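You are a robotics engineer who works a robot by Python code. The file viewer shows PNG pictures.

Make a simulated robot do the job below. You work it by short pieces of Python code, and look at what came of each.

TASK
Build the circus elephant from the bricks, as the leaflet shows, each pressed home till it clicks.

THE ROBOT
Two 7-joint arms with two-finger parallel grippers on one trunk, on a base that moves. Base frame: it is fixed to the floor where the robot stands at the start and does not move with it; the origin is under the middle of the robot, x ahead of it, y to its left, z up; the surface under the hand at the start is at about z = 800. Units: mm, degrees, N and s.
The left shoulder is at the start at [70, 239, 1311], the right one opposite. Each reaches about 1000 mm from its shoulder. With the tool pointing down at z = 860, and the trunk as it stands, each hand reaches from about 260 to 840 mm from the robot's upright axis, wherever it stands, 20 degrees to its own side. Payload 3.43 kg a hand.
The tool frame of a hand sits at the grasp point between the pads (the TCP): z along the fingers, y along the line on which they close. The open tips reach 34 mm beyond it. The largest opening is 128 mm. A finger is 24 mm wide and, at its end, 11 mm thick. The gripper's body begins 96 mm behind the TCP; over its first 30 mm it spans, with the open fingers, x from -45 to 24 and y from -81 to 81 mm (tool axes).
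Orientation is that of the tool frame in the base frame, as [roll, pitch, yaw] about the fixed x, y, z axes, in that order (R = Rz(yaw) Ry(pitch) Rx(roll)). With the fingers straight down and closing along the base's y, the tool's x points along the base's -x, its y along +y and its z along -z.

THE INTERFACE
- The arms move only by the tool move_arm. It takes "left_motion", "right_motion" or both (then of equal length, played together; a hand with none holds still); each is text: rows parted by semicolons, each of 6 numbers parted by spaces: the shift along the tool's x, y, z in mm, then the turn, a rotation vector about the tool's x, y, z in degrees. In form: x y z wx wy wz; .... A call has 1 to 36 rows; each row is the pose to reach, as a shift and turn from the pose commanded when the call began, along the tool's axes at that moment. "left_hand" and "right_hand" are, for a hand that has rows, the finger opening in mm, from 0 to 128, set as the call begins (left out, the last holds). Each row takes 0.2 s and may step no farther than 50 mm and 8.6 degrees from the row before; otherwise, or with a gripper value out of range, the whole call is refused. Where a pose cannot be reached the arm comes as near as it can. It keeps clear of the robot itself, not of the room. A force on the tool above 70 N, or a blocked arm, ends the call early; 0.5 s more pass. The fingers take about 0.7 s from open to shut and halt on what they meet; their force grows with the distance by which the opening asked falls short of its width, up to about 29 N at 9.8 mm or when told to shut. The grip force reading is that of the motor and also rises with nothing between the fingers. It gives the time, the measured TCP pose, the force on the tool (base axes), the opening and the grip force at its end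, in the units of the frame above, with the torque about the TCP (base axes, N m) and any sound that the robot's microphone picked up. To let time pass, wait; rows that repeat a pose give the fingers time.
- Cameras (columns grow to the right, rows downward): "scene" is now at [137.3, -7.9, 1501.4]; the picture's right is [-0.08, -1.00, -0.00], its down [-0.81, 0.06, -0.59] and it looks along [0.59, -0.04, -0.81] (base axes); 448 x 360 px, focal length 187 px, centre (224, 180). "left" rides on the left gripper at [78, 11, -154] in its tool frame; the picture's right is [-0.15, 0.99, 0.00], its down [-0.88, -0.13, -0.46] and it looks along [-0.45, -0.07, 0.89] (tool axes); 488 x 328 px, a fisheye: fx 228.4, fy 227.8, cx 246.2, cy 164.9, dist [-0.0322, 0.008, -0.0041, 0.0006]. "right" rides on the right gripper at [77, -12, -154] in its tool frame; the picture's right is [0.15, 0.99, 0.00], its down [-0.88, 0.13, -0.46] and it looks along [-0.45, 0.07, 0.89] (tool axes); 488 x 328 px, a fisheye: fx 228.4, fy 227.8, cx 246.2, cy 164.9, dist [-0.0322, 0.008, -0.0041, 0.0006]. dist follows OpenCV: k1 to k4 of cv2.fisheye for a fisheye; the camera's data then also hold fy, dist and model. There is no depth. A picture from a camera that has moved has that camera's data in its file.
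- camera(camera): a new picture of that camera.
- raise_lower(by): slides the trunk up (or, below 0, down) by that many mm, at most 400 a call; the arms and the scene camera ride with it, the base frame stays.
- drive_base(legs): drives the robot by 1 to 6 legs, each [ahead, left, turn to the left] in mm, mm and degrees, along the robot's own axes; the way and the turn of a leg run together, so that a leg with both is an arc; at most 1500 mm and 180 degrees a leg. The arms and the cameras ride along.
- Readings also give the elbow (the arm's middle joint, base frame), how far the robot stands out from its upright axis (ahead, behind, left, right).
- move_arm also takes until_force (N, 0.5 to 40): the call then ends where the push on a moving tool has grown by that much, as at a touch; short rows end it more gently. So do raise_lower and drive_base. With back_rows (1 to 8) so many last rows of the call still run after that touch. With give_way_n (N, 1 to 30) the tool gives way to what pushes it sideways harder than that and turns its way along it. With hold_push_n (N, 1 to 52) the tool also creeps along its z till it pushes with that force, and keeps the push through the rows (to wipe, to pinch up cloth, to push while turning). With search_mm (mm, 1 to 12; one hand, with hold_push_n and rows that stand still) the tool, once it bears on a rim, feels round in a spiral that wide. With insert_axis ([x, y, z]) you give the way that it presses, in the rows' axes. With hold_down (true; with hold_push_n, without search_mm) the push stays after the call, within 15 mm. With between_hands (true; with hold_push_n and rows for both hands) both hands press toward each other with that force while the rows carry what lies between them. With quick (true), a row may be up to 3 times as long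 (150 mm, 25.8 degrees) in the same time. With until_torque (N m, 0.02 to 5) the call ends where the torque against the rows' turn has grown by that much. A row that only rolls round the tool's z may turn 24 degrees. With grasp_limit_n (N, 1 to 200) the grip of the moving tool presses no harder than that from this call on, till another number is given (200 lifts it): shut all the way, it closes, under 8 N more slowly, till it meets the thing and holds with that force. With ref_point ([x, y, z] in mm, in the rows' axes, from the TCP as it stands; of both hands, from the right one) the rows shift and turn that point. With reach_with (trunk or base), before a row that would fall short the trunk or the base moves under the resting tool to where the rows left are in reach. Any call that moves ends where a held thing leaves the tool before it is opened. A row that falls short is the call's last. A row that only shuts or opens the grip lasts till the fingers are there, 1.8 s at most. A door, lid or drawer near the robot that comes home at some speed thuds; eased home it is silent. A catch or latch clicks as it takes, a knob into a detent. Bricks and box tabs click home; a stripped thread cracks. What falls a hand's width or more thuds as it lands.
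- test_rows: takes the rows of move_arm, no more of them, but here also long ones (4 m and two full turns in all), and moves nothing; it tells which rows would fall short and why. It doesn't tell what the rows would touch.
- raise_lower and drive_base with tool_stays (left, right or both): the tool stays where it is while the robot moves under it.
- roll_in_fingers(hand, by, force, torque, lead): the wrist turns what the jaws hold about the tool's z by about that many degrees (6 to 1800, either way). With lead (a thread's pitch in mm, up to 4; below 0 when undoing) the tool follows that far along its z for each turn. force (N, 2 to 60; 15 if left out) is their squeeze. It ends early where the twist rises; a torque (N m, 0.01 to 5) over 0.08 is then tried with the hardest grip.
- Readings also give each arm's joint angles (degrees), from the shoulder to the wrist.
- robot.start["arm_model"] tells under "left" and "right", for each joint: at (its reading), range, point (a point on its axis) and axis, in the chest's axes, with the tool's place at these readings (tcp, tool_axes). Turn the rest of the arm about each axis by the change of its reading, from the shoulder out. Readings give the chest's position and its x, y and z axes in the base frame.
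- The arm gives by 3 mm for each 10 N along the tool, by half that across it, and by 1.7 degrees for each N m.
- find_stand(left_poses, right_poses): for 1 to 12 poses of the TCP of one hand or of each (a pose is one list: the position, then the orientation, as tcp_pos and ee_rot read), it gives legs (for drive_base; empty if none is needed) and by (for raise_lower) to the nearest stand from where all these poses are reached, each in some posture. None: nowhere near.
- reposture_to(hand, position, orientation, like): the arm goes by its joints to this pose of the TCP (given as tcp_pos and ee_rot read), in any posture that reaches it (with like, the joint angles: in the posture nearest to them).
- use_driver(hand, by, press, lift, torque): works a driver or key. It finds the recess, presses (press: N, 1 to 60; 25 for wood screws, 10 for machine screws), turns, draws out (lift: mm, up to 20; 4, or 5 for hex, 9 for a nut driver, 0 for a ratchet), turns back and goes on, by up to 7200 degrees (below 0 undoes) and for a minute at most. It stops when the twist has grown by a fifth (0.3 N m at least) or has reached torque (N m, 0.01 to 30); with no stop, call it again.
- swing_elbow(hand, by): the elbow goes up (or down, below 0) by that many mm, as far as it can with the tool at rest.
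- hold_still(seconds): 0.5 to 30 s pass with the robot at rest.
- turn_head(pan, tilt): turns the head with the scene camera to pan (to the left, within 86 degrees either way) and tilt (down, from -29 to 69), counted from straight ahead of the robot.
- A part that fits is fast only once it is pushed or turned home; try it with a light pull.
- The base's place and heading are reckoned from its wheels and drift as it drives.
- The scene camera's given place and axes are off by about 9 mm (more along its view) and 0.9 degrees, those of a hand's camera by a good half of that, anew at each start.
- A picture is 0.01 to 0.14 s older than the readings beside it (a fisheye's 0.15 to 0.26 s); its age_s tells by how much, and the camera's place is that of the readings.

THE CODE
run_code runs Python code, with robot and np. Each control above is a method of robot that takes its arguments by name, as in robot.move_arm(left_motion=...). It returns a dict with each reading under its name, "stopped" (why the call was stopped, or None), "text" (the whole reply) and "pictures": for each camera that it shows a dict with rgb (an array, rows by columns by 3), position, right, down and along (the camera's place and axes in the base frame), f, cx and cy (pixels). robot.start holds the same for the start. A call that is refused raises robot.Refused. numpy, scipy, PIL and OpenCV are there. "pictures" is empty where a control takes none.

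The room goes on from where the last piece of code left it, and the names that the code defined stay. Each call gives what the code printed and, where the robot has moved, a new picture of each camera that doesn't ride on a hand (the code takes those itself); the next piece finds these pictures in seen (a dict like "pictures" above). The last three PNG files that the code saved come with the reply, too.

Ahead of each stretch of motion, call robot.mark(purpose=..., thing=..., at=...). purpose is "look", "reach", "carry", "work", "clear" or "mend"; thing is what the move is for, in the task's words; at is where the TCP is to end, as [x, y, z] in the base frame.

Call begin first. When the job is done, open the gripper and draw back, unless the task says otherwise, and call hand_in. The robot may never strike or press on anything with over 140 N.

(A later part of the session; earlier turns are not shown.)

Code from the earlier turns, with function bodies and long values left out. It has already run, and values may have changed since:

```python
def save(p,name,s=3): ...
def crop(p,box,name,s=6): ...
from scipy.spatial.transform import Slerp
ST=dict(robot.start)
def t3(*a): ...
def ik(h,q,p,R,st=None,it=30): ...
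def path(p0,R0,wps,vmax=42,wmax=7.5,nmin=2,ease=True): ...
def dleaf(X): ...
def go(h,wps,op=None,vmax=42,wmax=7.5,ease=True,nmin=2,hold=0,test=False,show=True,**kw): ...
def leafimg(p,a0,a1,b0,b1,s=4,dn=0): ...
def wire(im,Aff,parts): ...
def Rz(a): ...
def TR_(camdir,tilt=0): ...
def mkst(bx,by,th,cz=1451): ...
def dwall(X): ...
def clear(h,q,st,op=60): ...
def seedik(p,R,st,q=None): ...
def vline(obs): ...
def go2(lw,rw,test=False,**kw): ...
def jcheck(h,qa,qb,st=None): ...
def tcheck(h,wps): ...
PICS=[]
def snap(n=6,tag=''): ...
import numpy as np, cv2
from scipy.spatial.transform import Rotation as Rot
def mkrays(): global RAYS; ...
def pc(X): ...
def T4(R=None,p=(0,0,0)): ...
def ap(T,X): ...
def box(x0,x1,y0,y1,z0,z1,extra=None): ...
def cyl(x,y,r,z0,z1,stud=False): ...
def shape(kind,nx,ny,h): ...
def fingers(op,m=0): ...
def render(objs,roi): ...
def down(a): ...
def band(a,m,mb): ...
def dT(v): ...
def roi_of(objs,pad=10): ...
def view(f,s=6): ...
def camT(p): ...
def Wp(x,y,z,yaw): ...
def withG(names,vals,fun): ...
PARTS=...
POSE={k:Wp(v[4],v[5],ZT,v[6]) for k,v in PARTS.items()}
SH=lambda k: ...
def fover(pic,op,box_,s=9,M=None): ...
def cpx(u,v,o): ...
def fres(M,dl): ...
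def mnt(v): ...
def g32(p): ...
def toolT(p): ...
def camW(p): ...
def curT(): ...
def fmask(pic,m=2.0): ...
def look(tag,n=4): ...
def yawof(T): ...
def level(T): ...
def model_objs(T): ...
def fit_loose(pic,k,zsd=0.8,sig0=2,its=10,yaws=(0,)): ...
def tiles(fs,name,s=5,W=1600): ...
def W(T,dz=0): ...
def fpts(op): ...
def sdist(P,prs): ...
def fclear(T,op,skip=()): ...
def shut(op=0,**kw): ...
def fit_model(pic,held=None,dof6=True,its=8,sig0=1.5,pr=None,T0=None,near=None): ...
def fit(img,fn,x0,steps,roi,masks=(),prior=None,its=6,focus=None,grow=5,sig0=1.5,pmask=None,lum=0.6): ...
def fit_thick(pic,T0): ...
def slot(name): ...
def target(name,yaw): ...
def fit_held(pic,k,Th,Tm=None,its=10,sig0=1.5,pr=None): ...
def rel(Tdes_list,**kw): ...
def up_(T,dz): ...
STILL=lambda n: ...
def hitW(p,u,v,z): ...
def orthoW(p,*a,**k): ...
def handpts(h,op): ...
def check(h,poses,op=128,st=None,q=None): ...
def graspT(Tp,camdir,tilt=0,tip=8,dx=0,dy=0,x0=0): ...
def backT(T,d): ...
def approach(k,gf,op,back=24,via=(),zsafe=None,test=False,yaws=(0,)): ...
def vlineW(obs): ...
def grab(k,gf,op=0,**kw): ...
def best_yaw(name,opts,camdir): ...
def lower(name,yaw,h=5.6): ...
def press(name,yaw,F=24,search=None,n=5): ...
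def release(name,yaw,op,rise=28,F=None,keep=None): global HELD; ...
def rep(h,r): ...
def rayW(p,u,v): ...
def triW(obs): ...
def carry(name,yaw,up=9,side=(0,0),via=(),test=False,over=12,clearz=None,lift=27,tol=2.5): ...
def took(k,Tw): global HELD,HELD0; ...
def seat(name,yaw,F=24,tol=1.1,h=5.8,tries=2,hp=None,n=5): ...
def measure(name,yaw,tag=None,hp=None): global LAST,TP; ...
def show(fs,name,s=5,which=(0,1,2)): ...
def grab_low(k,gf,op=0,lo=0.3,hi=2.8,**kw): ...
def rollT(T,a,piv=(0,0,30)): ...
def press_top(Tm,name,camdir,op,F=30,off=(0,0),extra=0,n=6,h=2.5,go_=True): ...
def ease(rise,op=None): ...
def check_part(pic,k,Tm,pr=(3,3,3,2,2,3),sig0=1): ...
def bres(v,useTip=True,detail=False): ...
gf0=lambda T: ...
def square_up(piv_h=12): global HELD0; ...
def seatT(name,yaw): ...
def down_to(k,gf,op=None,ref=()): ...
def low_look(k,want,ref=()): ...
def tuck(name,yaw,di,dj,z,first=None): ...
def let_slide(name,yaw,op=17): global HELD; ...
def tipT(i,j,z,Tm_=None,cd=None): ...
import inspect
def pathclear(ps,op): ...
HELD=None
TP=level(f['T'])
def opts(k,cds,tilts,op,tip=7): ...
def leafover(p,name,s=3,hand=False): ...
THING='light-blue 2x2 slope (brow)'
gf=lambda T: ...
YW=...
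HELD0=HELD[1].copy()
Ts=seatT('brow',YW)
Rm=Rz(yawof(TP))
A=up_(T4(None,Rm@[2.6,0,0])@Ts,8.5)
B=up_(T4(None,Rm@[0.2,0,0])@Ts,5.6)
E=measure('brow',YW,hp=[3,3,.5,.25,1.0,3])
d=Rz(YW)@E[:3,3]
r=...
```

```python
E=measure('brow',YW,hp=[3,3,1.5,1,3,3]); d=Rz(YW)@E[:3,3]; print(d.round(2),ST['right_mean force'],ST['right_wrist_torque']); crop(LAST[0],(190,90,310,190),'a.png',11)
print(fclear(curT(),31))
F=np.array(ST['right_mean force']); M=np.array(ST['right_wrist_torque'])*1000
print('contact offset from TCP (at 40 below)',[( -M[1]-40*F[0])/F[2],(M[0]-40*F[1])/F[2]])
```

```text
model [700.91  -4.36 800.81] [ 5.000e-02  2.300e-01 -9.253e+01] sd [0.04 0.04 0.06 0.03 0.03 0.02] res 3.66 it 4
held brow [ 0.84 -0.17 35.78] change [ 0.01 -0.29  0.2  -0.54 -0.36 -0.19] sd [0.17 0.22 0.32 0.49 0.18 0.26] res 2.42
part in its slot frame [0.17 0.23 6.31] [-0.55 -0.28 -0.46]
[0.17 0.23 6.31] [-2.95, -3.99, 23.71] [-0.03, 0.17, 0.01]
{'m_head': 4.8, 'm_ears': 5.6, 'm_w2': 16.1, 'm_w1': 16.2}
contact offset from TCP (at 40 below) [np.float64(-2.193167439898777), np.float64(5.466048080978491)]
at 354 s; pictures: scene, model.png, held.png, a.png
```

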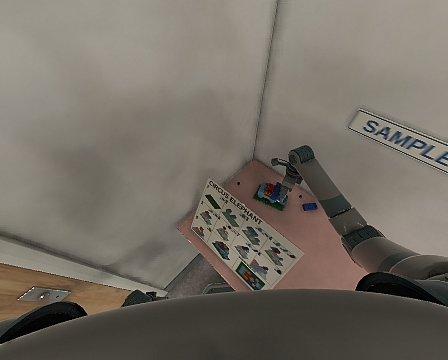

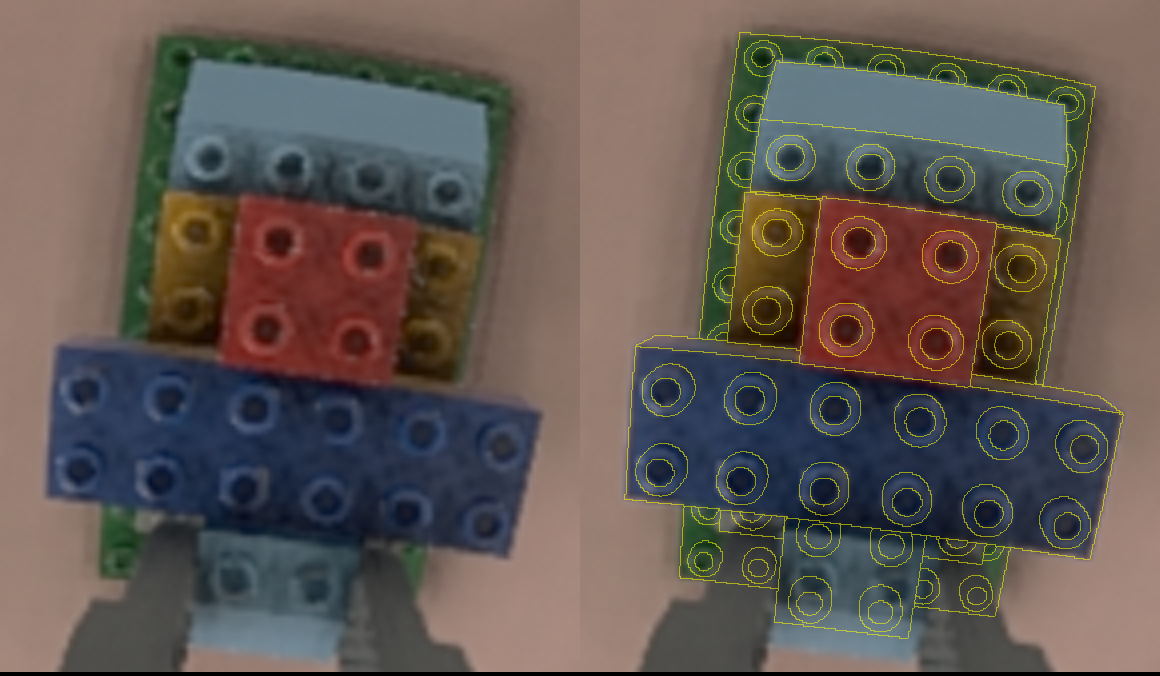

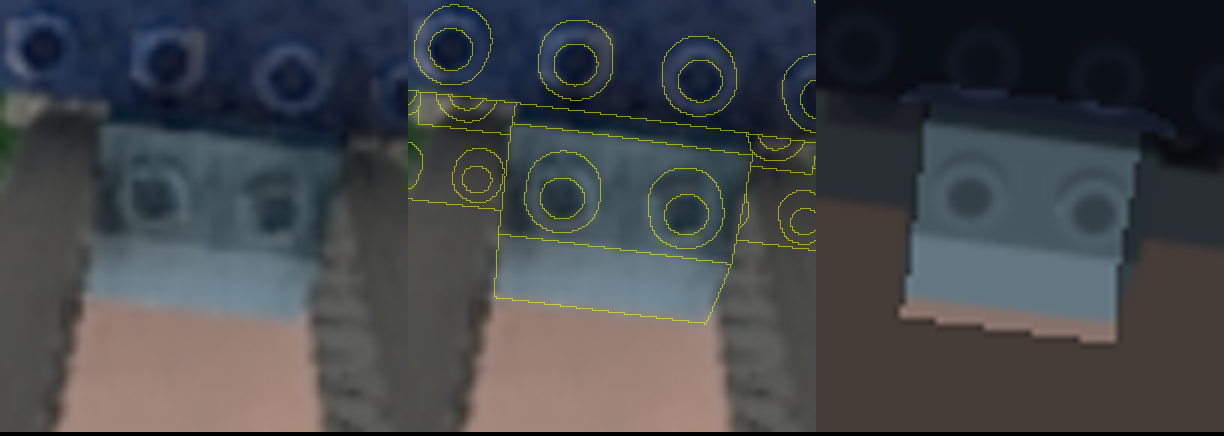

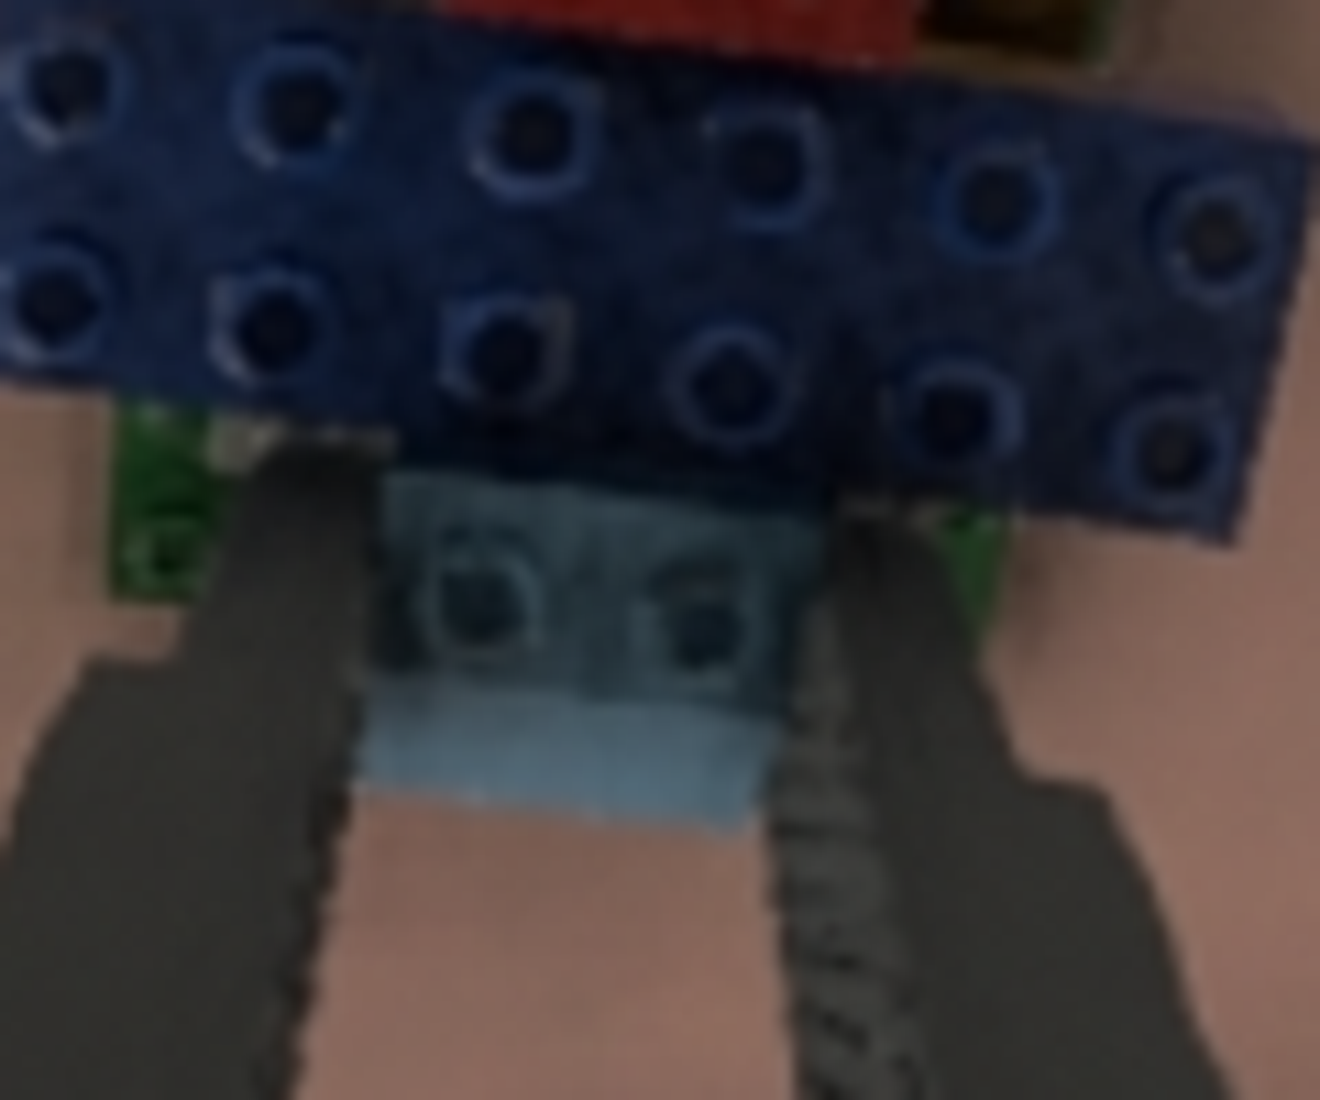

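```python
T0=curT(); F=np.array(ST['right_mean force']); Rm=Rz(yawof(TP))
Tt=T4(Rz(0.4),[0,0,0])@T4(T0[:3,:3]); Tt[:3,3]=T0[:3,3]+Rm@[-0.8,-0.25,0.6]+F*np.array([0.05,0.05,0.40])
robot.mark(purpose='mend',thing=THING,at=(T0[:3,3]+[0,0,-4.6]).round().tolist())
A=T0.copy(); A[2,3]+=F[2]*0.38
r=rel([A,Tt,Tt])
E=measure('brow',YW,hp=[3,3,.5,.25,1.0,3]); d=Rz(YW)@E[:3,3]; print(d.round(2),ST['right_mean force']); crop(LAST[0],(190,90,310,190),'a.png',11)
```

```text
t 354.6 [700.2, -53.2, 907.3] [180.0, -0.3, 88.1] F [0.0, -0.6, -0.4] op 30.8 g 29.0 q [21, 26, -22, 92, 32, -102, 145]  
model [702.74  -4.7  801.42] [ 8.000e-02  3.900e-01 -9.228e+01] sd [0.04 0.04 0.06 0.03 0.03 0.02] res 3.59 it 4
held brow [ 0.82  0.12 35.92] change [ 0.04  0.01  0.05 -0.02 -0.19  0.25] sd [0.15 0.13 0.29 0.23 0.17 0.21] res 2.48
part in its slot frame [-0.54 -0.21  6.18] [-0.07 -0.07  0.32]
[-0.54 -0.21  6.18] [0.34, -0.05, -0.3]
at 355 s; pictures: scene, model.png, held.png, a.png
```

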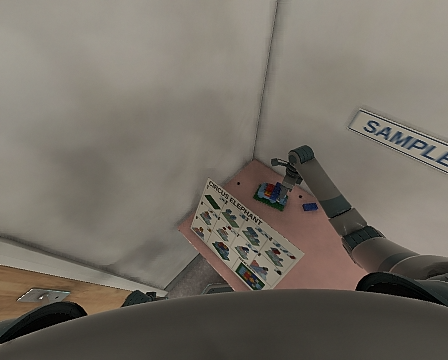

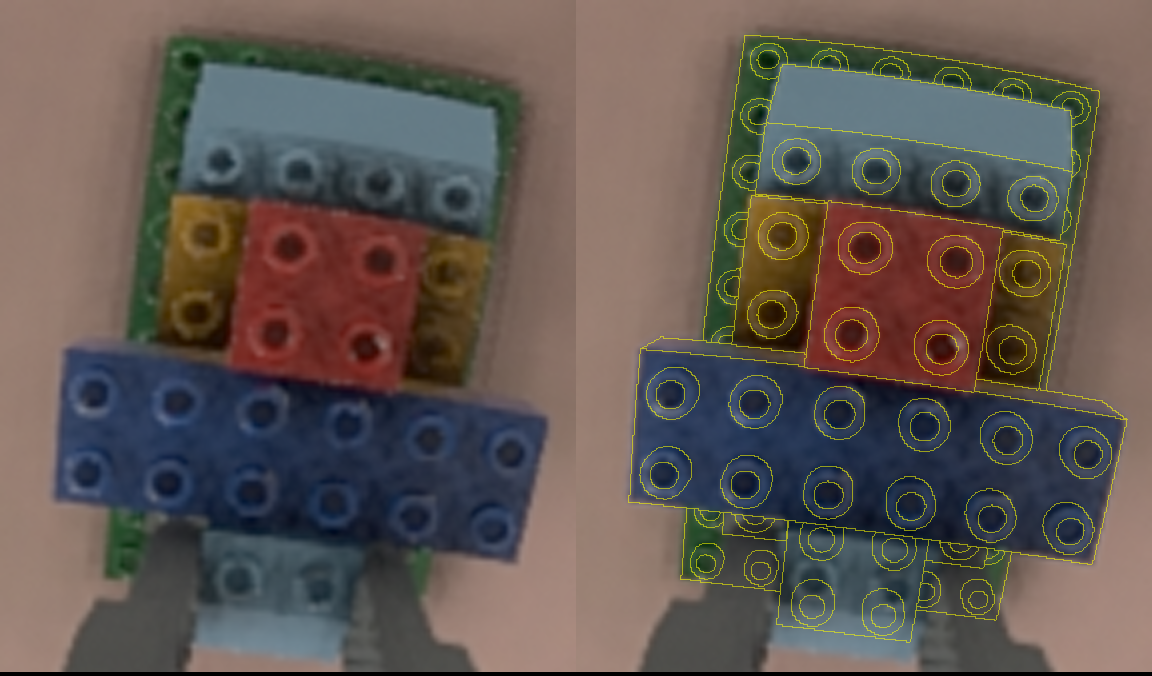

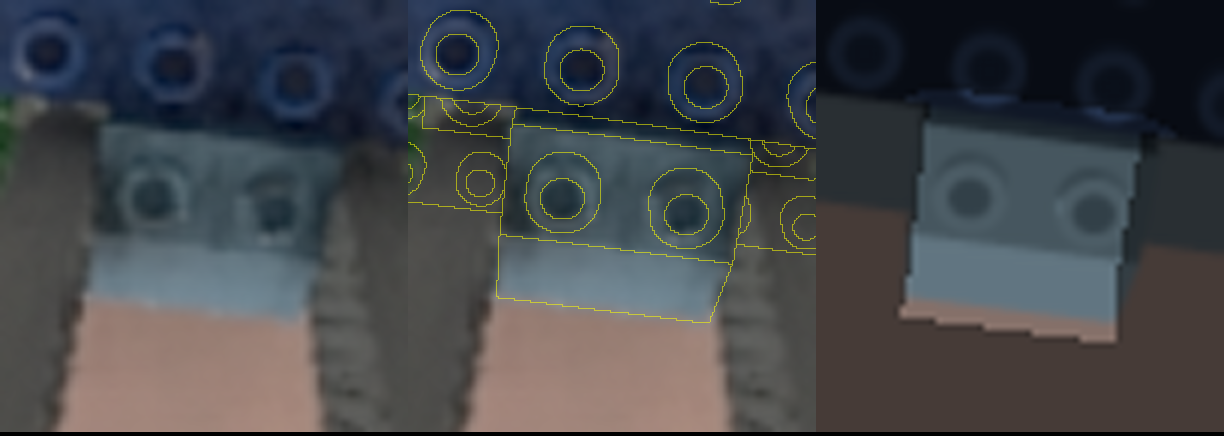

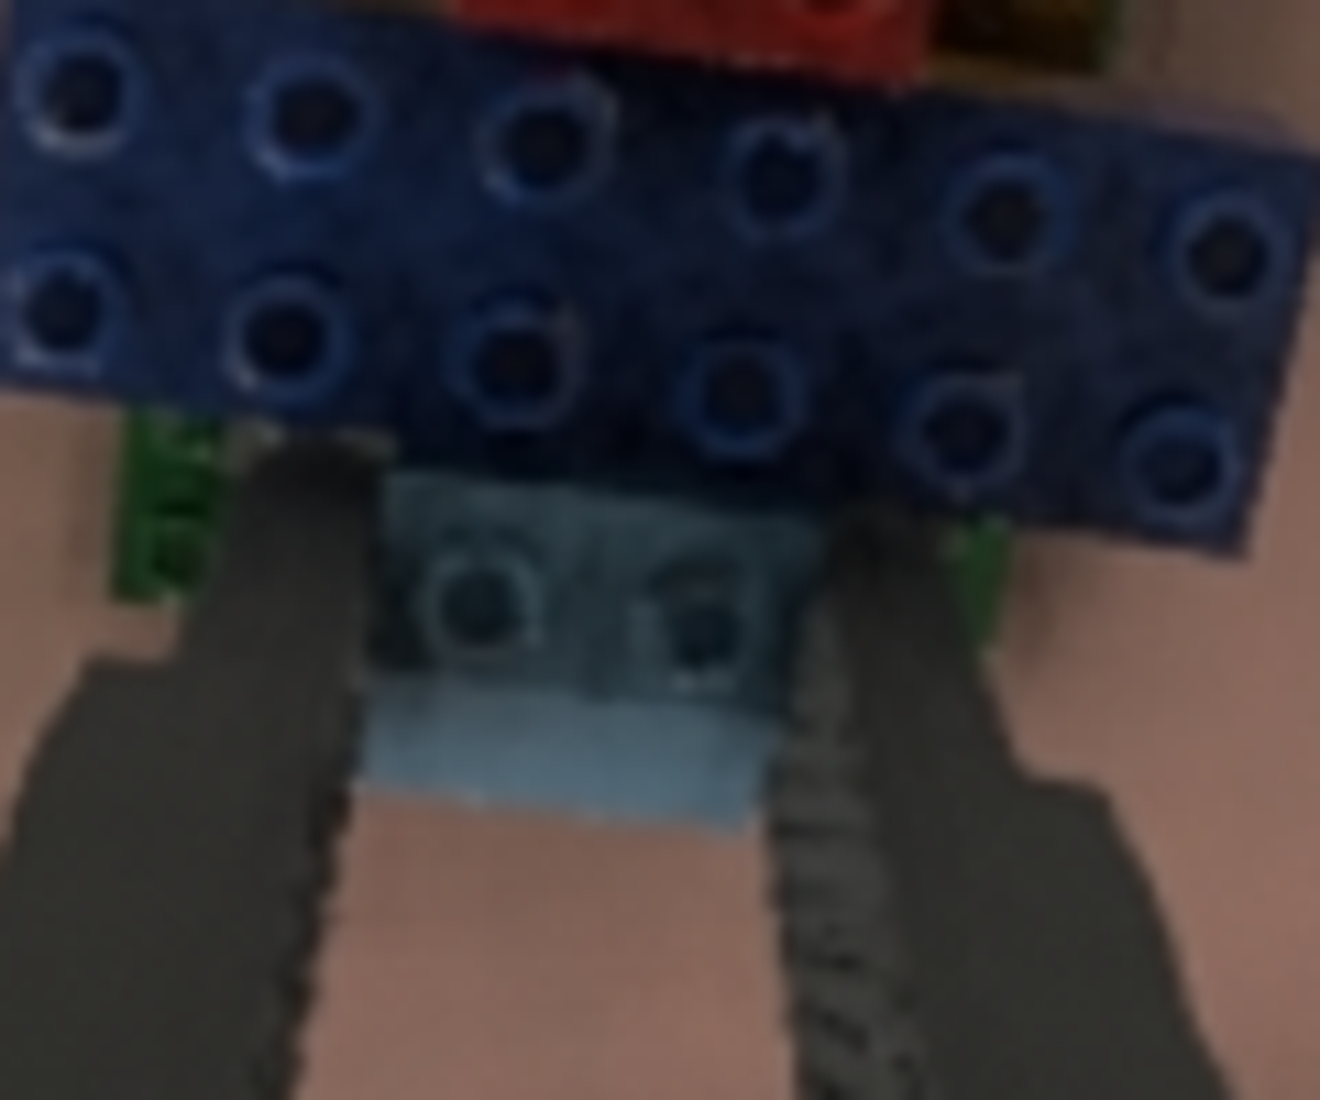

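```python
r=press('brow',YW,F=24,n=5); print(r.get('heard'))
```

```text
t 356.4 [700.4, -52.5, 901.6] [179.8, -0.3, 87.9] F [-2.1, -2.4, 23.0] op 30.8 g 27.9 q [21, 26, -22, 91, 31, -101, 144]  {'right_mean force': [-1.3, -1.04, 12.64], 'heard': 'click'}
from seat [-0.09  1.71  0.58]
click
at 356 s; pictures: scene
```

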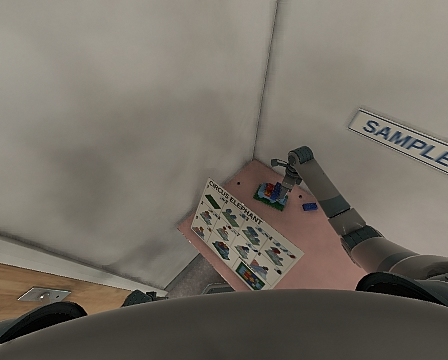

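```python
r=release('brow',YW,42,rise=30)
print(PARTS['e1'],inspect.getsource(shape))
opts('e1',(163.5,170),(3,5,7,9),14,tip=6)
opts('e2',(253.5,),(0,3,5,7),14,tip=6)
```

```text
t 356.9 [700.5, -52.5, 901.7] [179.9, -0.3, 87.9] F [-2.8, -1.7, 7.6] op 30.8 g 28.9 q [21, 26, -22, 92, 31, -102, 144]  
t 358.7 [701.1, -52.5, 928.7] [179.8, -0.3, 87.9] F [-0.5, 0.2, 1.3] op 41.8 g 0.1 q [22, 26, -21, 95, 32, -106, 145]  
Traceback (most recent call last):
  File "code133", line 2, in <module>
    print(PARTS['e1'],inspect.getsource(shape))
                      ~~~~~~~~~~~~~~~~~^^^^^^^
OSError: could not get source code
at 359 s; pictures: scene
```

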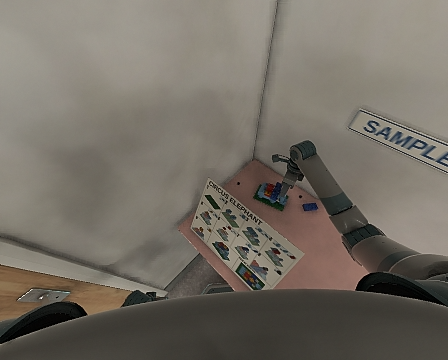

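```python
print(PARTS['e1'],SH('e1'))
opts('e1',(163.5,170),(3,5,7,9),14,tip=6)
opts('e2',(253.5,),(0,3,5,7),14,tip=6)
pic=look('after_brow'); f=fit_model(pic,its=10,pr=[9,9,9,.3,.3,3]); TP=level(f['T'])
for k in ('brow','ears','red2'): check_part(pic,k,f['T'])
save(pic,'a.png',3)
```

```text
['round', 1, 1, 1, 768, -149, 0] [('cyl', (0, 0, 7.65, 0, 6.4, False), array([[-7.65, -7.65,  0.  ],
       [-7.65, -7.65,  6.4 ],
       [-7.65,  7.65,  0.  ],
       [-7.65,  7.65,  6.4 ],
       [ 7.65, -7.65,  0.  ],
       [ 7.65, -7.65,  6.4 ],
       [ 7.65,  7.65,  0.  ],
       [ 7.65,  7.65,  6.4 ]])), ('cyl', (0.0, 0.0, 4.75, 6.4, 11.0, True), array([[-4.75, -4.75,  6.4 ],
       [-4.75, -4.75, 11.  ],
       [-4.75,  4.75,  6.4 ],
       [-4.75,  4.75, 11.  ],
       [ 4.75, -4.75,  6.4 ],
       [ 4.75, -4.75, 11.  ],
       [ 4.75,  4.75,  6.4 ],
       [ 4.75,  4.75, 11.  ]]))]
e1 164 3 [226.0, 273.0, 181.0, 171.0] [14.0, 8.0, 12.0] 0.0 [26.0, 39.0, -37.0, 75.0, 44.0, -80.0, 66.0] {'spare': 25.3, 'plate': 38.6, 'm_b22': 60.0, 'm_head': 62.7}
e1 164 5 [217.0, 263.0, 179.0, 173.0] [20.0, 14.0, 22.0] 0.0 [26.0, 39.0, -38.0, 77.0, 42.0, -79.0, 68.0] {'spare': 24.8, 'plate': 38.4, 'm_b22': 59.0, 'm_head': 60.6}
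e1 164 7 [209.0, 252.0, 178.0, 175.0] [24.0, 20.0, 31.0] 0.0 [25.0, 39.0, -39.0, 79.0, 40.0, -78.0, 70.0] {'spare': 24.4, 'plate': 38.2, 'm_b22': 58.0, 'm_head': 58.5}
e1 164 9 [201.0, 241.0, 175.0, 176.0] [29.0, 27.0, 40.0] 0.0 [25.0, 40.0, -40.0, 80.0, 38.0, -78.0, 72.0] {'spare': 24.0, 'plate': 38.0, 'm_head': 56.5, 'm_b22': 56.7}
e1 170 3 [226.0, 273.0, 184.0, 175.0] [5.0, 8.0, 12.0] 0.0 [27.0, 39.0, -39.0, 75.0, 45.0, -79.0, 60.0] {'spare': 26.0, 'plate': 38.2, 'm_b22': 57.7, 'm_head': 59.7}
e1 170 5 [217.0, 263.0, 183.0, 177.0] [11.0, 14.0, 21.0] 0.0 [26.0, 40.0, -39.0, 77.0, 43.0, -78.0, 62.0] {'spare': 25.5, 'plate': 38.0, 'm_b22': 56.4, 'm_head': 57.8}
e1 170 7 [209.0, 252.0, 182.0, 180.0] [15.0, 20.0, 31.0] 0.0 [26.0, 40.0, -40.0, 79.0, 41.0, -77.0, 64.0] {'spare': 25.0, 'plate': 37.8, 'm_b22': 55.1, 'm_head': 55.8}
e1 170 9 [200.0, 242.0, 179.0, 182.0] [20.0, 27.0, 40.0] 0.0 [25.0, 41.0, -41.0, 81.0, 39.0, -76.0, 66.0] {'spare': 24.5, 'plate': 37.7, 'm_b22': 53.8, 'm_head': 54.0}
e2 254 0 [119.0, 136.0, 105.0, 100.0] [14.0, 7.0, 7.0] 0.0 [51.0, 8.0, -66.0, 43.0, 51.0, -73.0, -9.0] {'plate': 89.3, 'm_bodyR': 102.2, 'm_legC': 104.5, 'm_bodyL': 105.0}
e2 254 3 [120.0, 136.0, 109.0, 103.0] [23.0, 17.0, 21.0] 0.0 [50.0, 10.0, -66.0, 49.0, 51.0, -72.0, -7.0] {'plate': 88.9, 'm_bodyR': 100.1, 'm_legC': 102.4, 'm_bodyL': 102.8}
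e2 254 5 [120.0, 135.0, 112.0, 105.0] [29.0, 23.0, 31.0] 0.0 [49.0, 12.0, -66.0, 52.0, 51.0, -70.0, -6.0] {'plate': 88.6, 'm_bodyR': 98.7, 'm_legC': 101.0, 'm_bodyL': 101.4}
e2 254 7 [121.0, 135.0, 114.0, 107.0] [33.0, 30.0, 40.0] 0.0 [48.0, 13.0, -67.0, 54.0, 51.0, -69.0, -5.0] {'plate': 88.2, 'm_bodyR': 96.8, 'm_legC': 99.6, 'm_bodyL': 100.0}
model [702.87  -4.42 800.55] [  0.12   0.35 -92.14] sd [0.04 0.04 0.06 0.04 0.03 0.02] res 3.49 it 4
brow off its seat [-0.93 -0.39  2.63 -0.74  0.07  0.29] sd [0.15 0.11 0.3  0.34 0.2  0.19] res 3.1
ears off its seat [ 0.02 -0.87 -0.9  -2.04 -0.13  0.02] sd [0.05 0.07 0.11 0.19 0.2  0.06] res 2.98
red2 off its seat [-0.   -0.17  2.28 -1.03 -0.04  0.09] sd [0.22 0.21 0.32 0.6  0.62 0.18] res 3.16
at 359 s; pictures: scene, a.png
```

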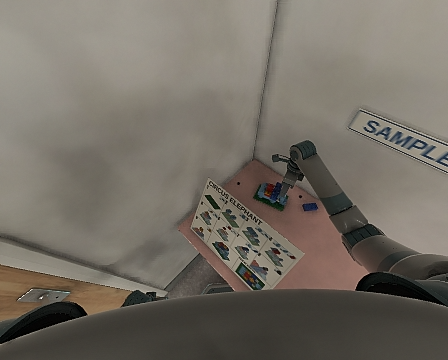

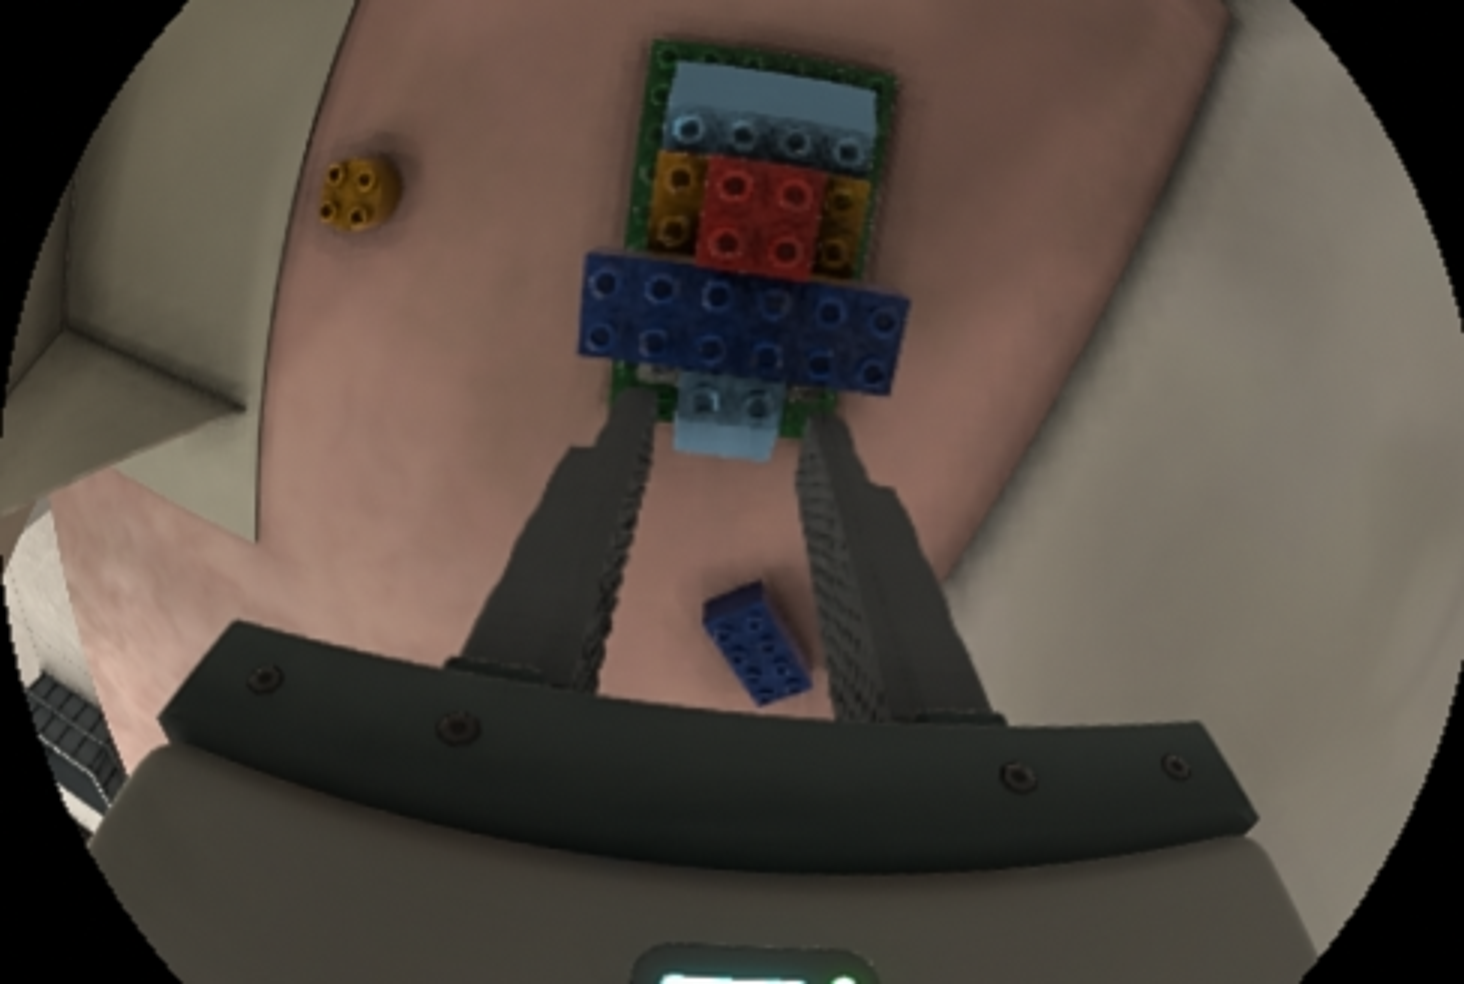

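```python
THING='black round 1x1 plate (eye)'
gf=lambda T:graspT(T,163.5,5,tip=6.6)
Tg=gf(POSE['e1']); T0=curT(); sl=Slerp([0,1],Rot.from_matrix([T0[:3,:3],Tg[:3,:3]]))
via=[(np.array([708,-82,928.]),sl(0.4).as_matrix()),(np.array([732,-116,903.]),sl(0.9).as_matrix()),(np.array([757,-136,878.]),sl(1).as_matrix())]
g=approach('e1',gf,26,back=18,via=via)
if g is not None: save(PICS[-1],'a.png',3); show([g],'c.png',12)
```

```text
grasp [ 769.4 -141.3  841.3] {'e1': 6.5, 'spare': 20.8, 'plate': 35.1, 'm_b22': 57.9} on the way ('m_brow', 6.6) {'leaf': [157.0, 195.0, 105.0, 100.0], 'wall': [20.0, 14.0, 22.0, 142.0], 'short': np.float64(0.0), 'q': [26.0, 39.0, -39.0, 77.0, 42.0, -79.0, 69.0], 'el': [526.0, -377.0, 1154.0]}
t 362.2 [766.1, -139.0, 859.8] [-180.0, 4.9, 163.8] F [-0.1, 0.8, 1.3] op 25.8 g 0.0 q [26, 41, -38, 82, 42, -82, 70]  
e1 [ 772.2 -142.   798.7] yaw 23.7 moved [-0.1  0.2 -1.1] sd [0.25 0.11 0.51 2.45] res 1.64
at 363 s; pictures: scene, a.png, c.png
```

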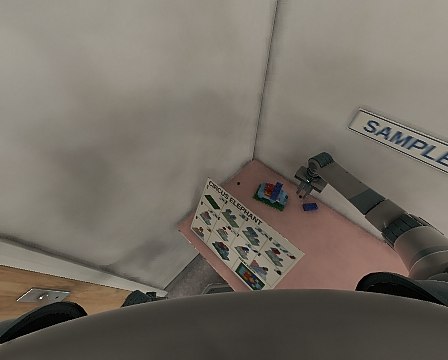

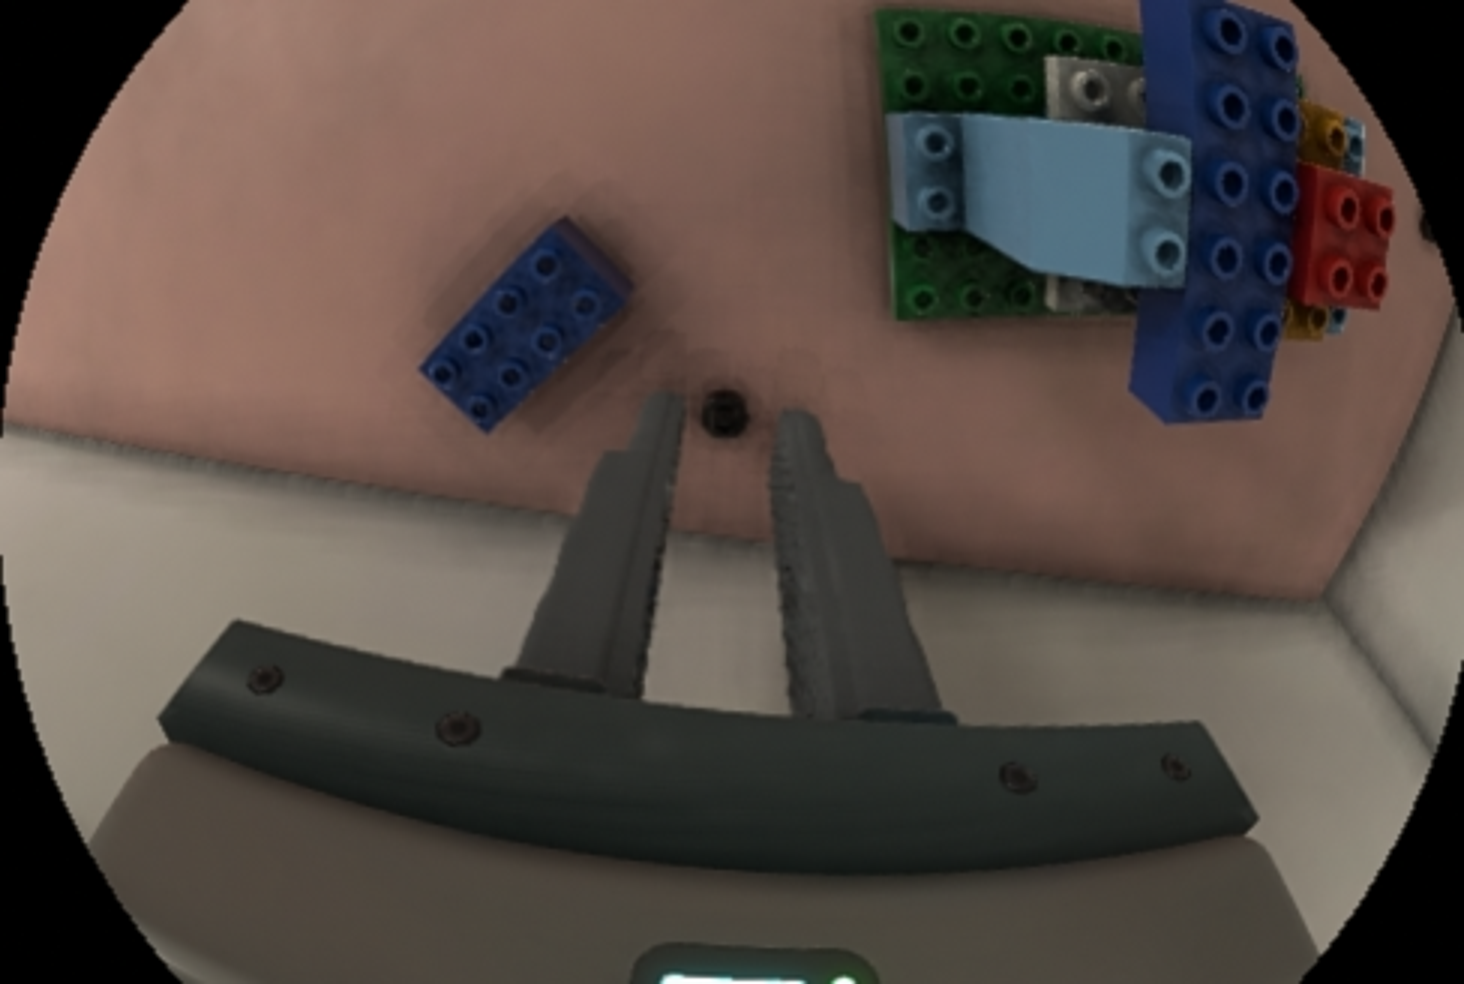

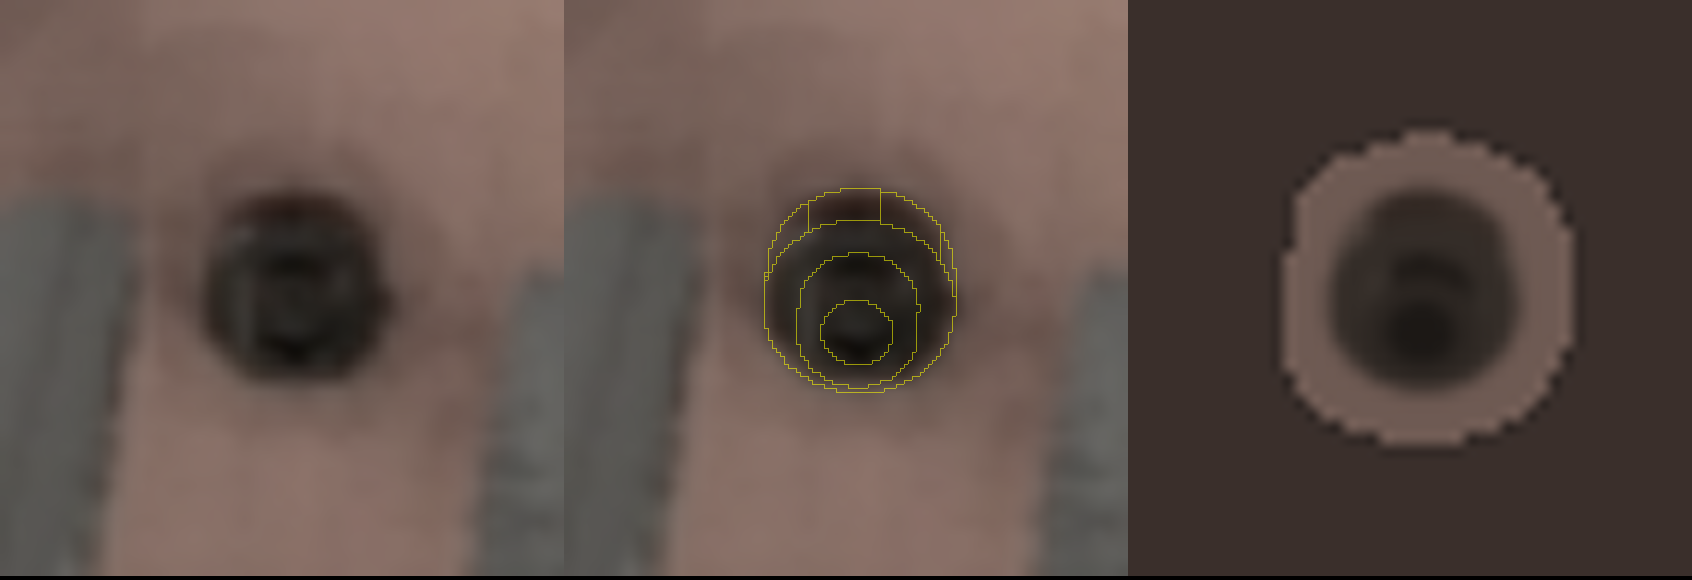

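```python
zs=fit_loose(PICS[-1],'spare',zsd=2)['T'][2,3]
gf=lambda T:graspT(T,163.5,5,tip=7.2)
POSE['e1'][2,3]=(POSE['e1'][2,3]+zs)/2
robot.mark(purpose='reach',thing=THING,at=gf(POSE['e1'])[:3,3].round().tolist())
tz=down_to('e1',gf,op=13.5,ref=('spare',)); print(tz,ST['right_opening']); crop(PICS[-1],(215,115,275,170),'a.png',18)
```

```text
spare [ 729.8 -197.3  799.6] yaw -57.9 moved [-0.3  0.3 -0.2] sd [0.09 0.03 0.18 0.07] res 2.66
{'e1': 1.7, 'spare': 25.2, 'plate': 38.9, 'm_b22': 59.1}
t 363.8 [771.5, -142.3, 841.6] [-180.0, 5.0, 163.7] F [-1.0, -1.0, 0.4] op 13.7 g 0.0 q [26, 40, -38, 78, 42, -79, 69]  
e1 [ 773.9 -141.3  800.1] yaw 36.5 moved [1.7 0.7 0.9] sd [0.36 0.28 0.81 3.87] res 1.67
spare [ 731.6 -196.8  800.4] yaw -57.8 moved [1.5 0.8 0.6] sd [0.07 0.02 0.14 0.06] res 2.82
tips over the table 6.32 [np.float64(5.95)] part in tool [ 1.47  1.6  41.27] wanted [ 0.72 -0.   42.21] F [-0.09, -0.12, -0.42]
6.138339988880489 13.7
at 364 s; pictures: scene, c.png, a.png
```

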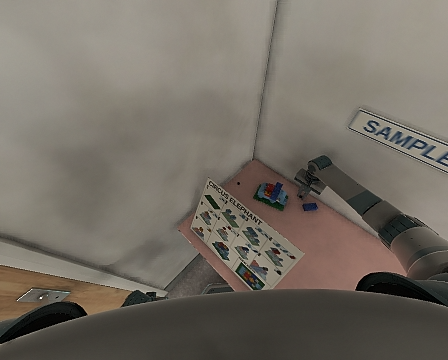

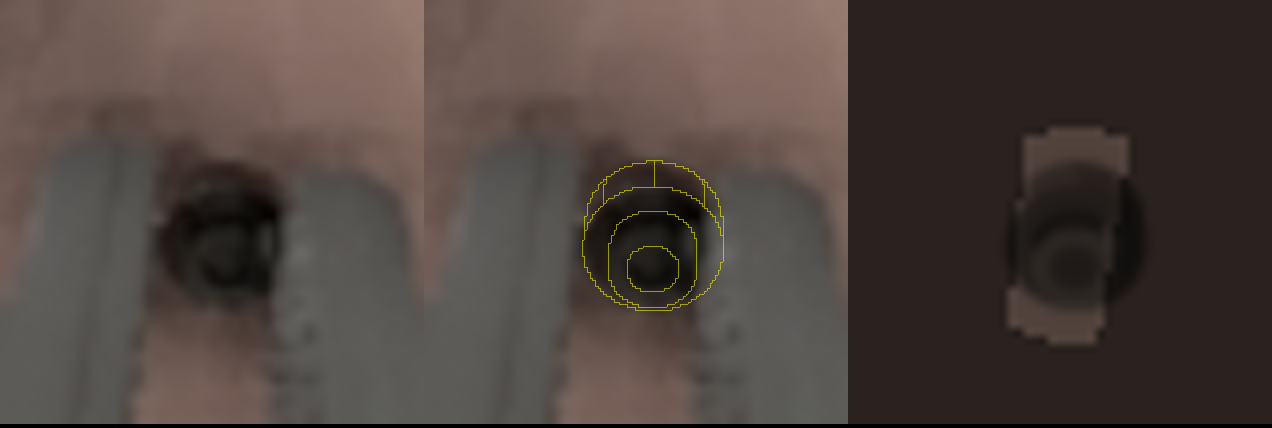

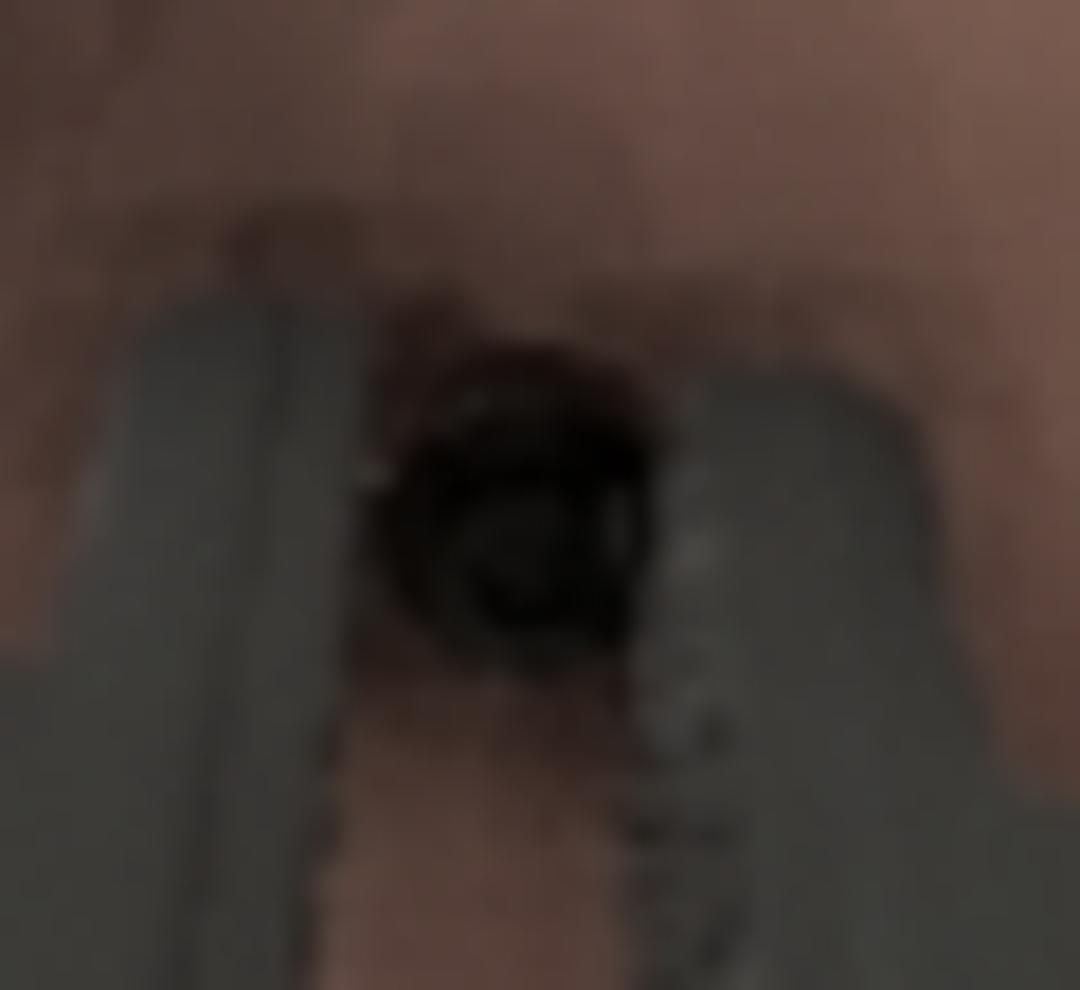

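```python
r=shut(0,grasp_limit_n=12)
took('e1',POSE['e1']); print(HELD[1][:3,3].round(2))
pic=look('e1_held'); crop(pic,(215,115,275,170),'a.png',18)
fh=fit_held(pic,'e1',HELD0,pr=[3,3,.5,1,1,1]); show([fh],'held.png',12)
```

```text
t 365.1 [771.4, -142.3, 841.5] [-180.0, 4.9, 163.7] F [-1.1, 0.4, 0.4] op 8.8 g 10.1 q [26, 40, -38, 78, 42, -79, 69]  {'right_mean force': [-0.04, 0.15, 0.15]}
[ 1.44  0.   41.47]
held e1 [ 1.39  0.58 41.45] change [ 0.49  0.31  0.03 -0.4   0.17 -0.17] sd [0.3  0.3  0.48 0.88 0.9  0.99] res 1.99
at 366 s; pictures: scene, a.png, held.png
```

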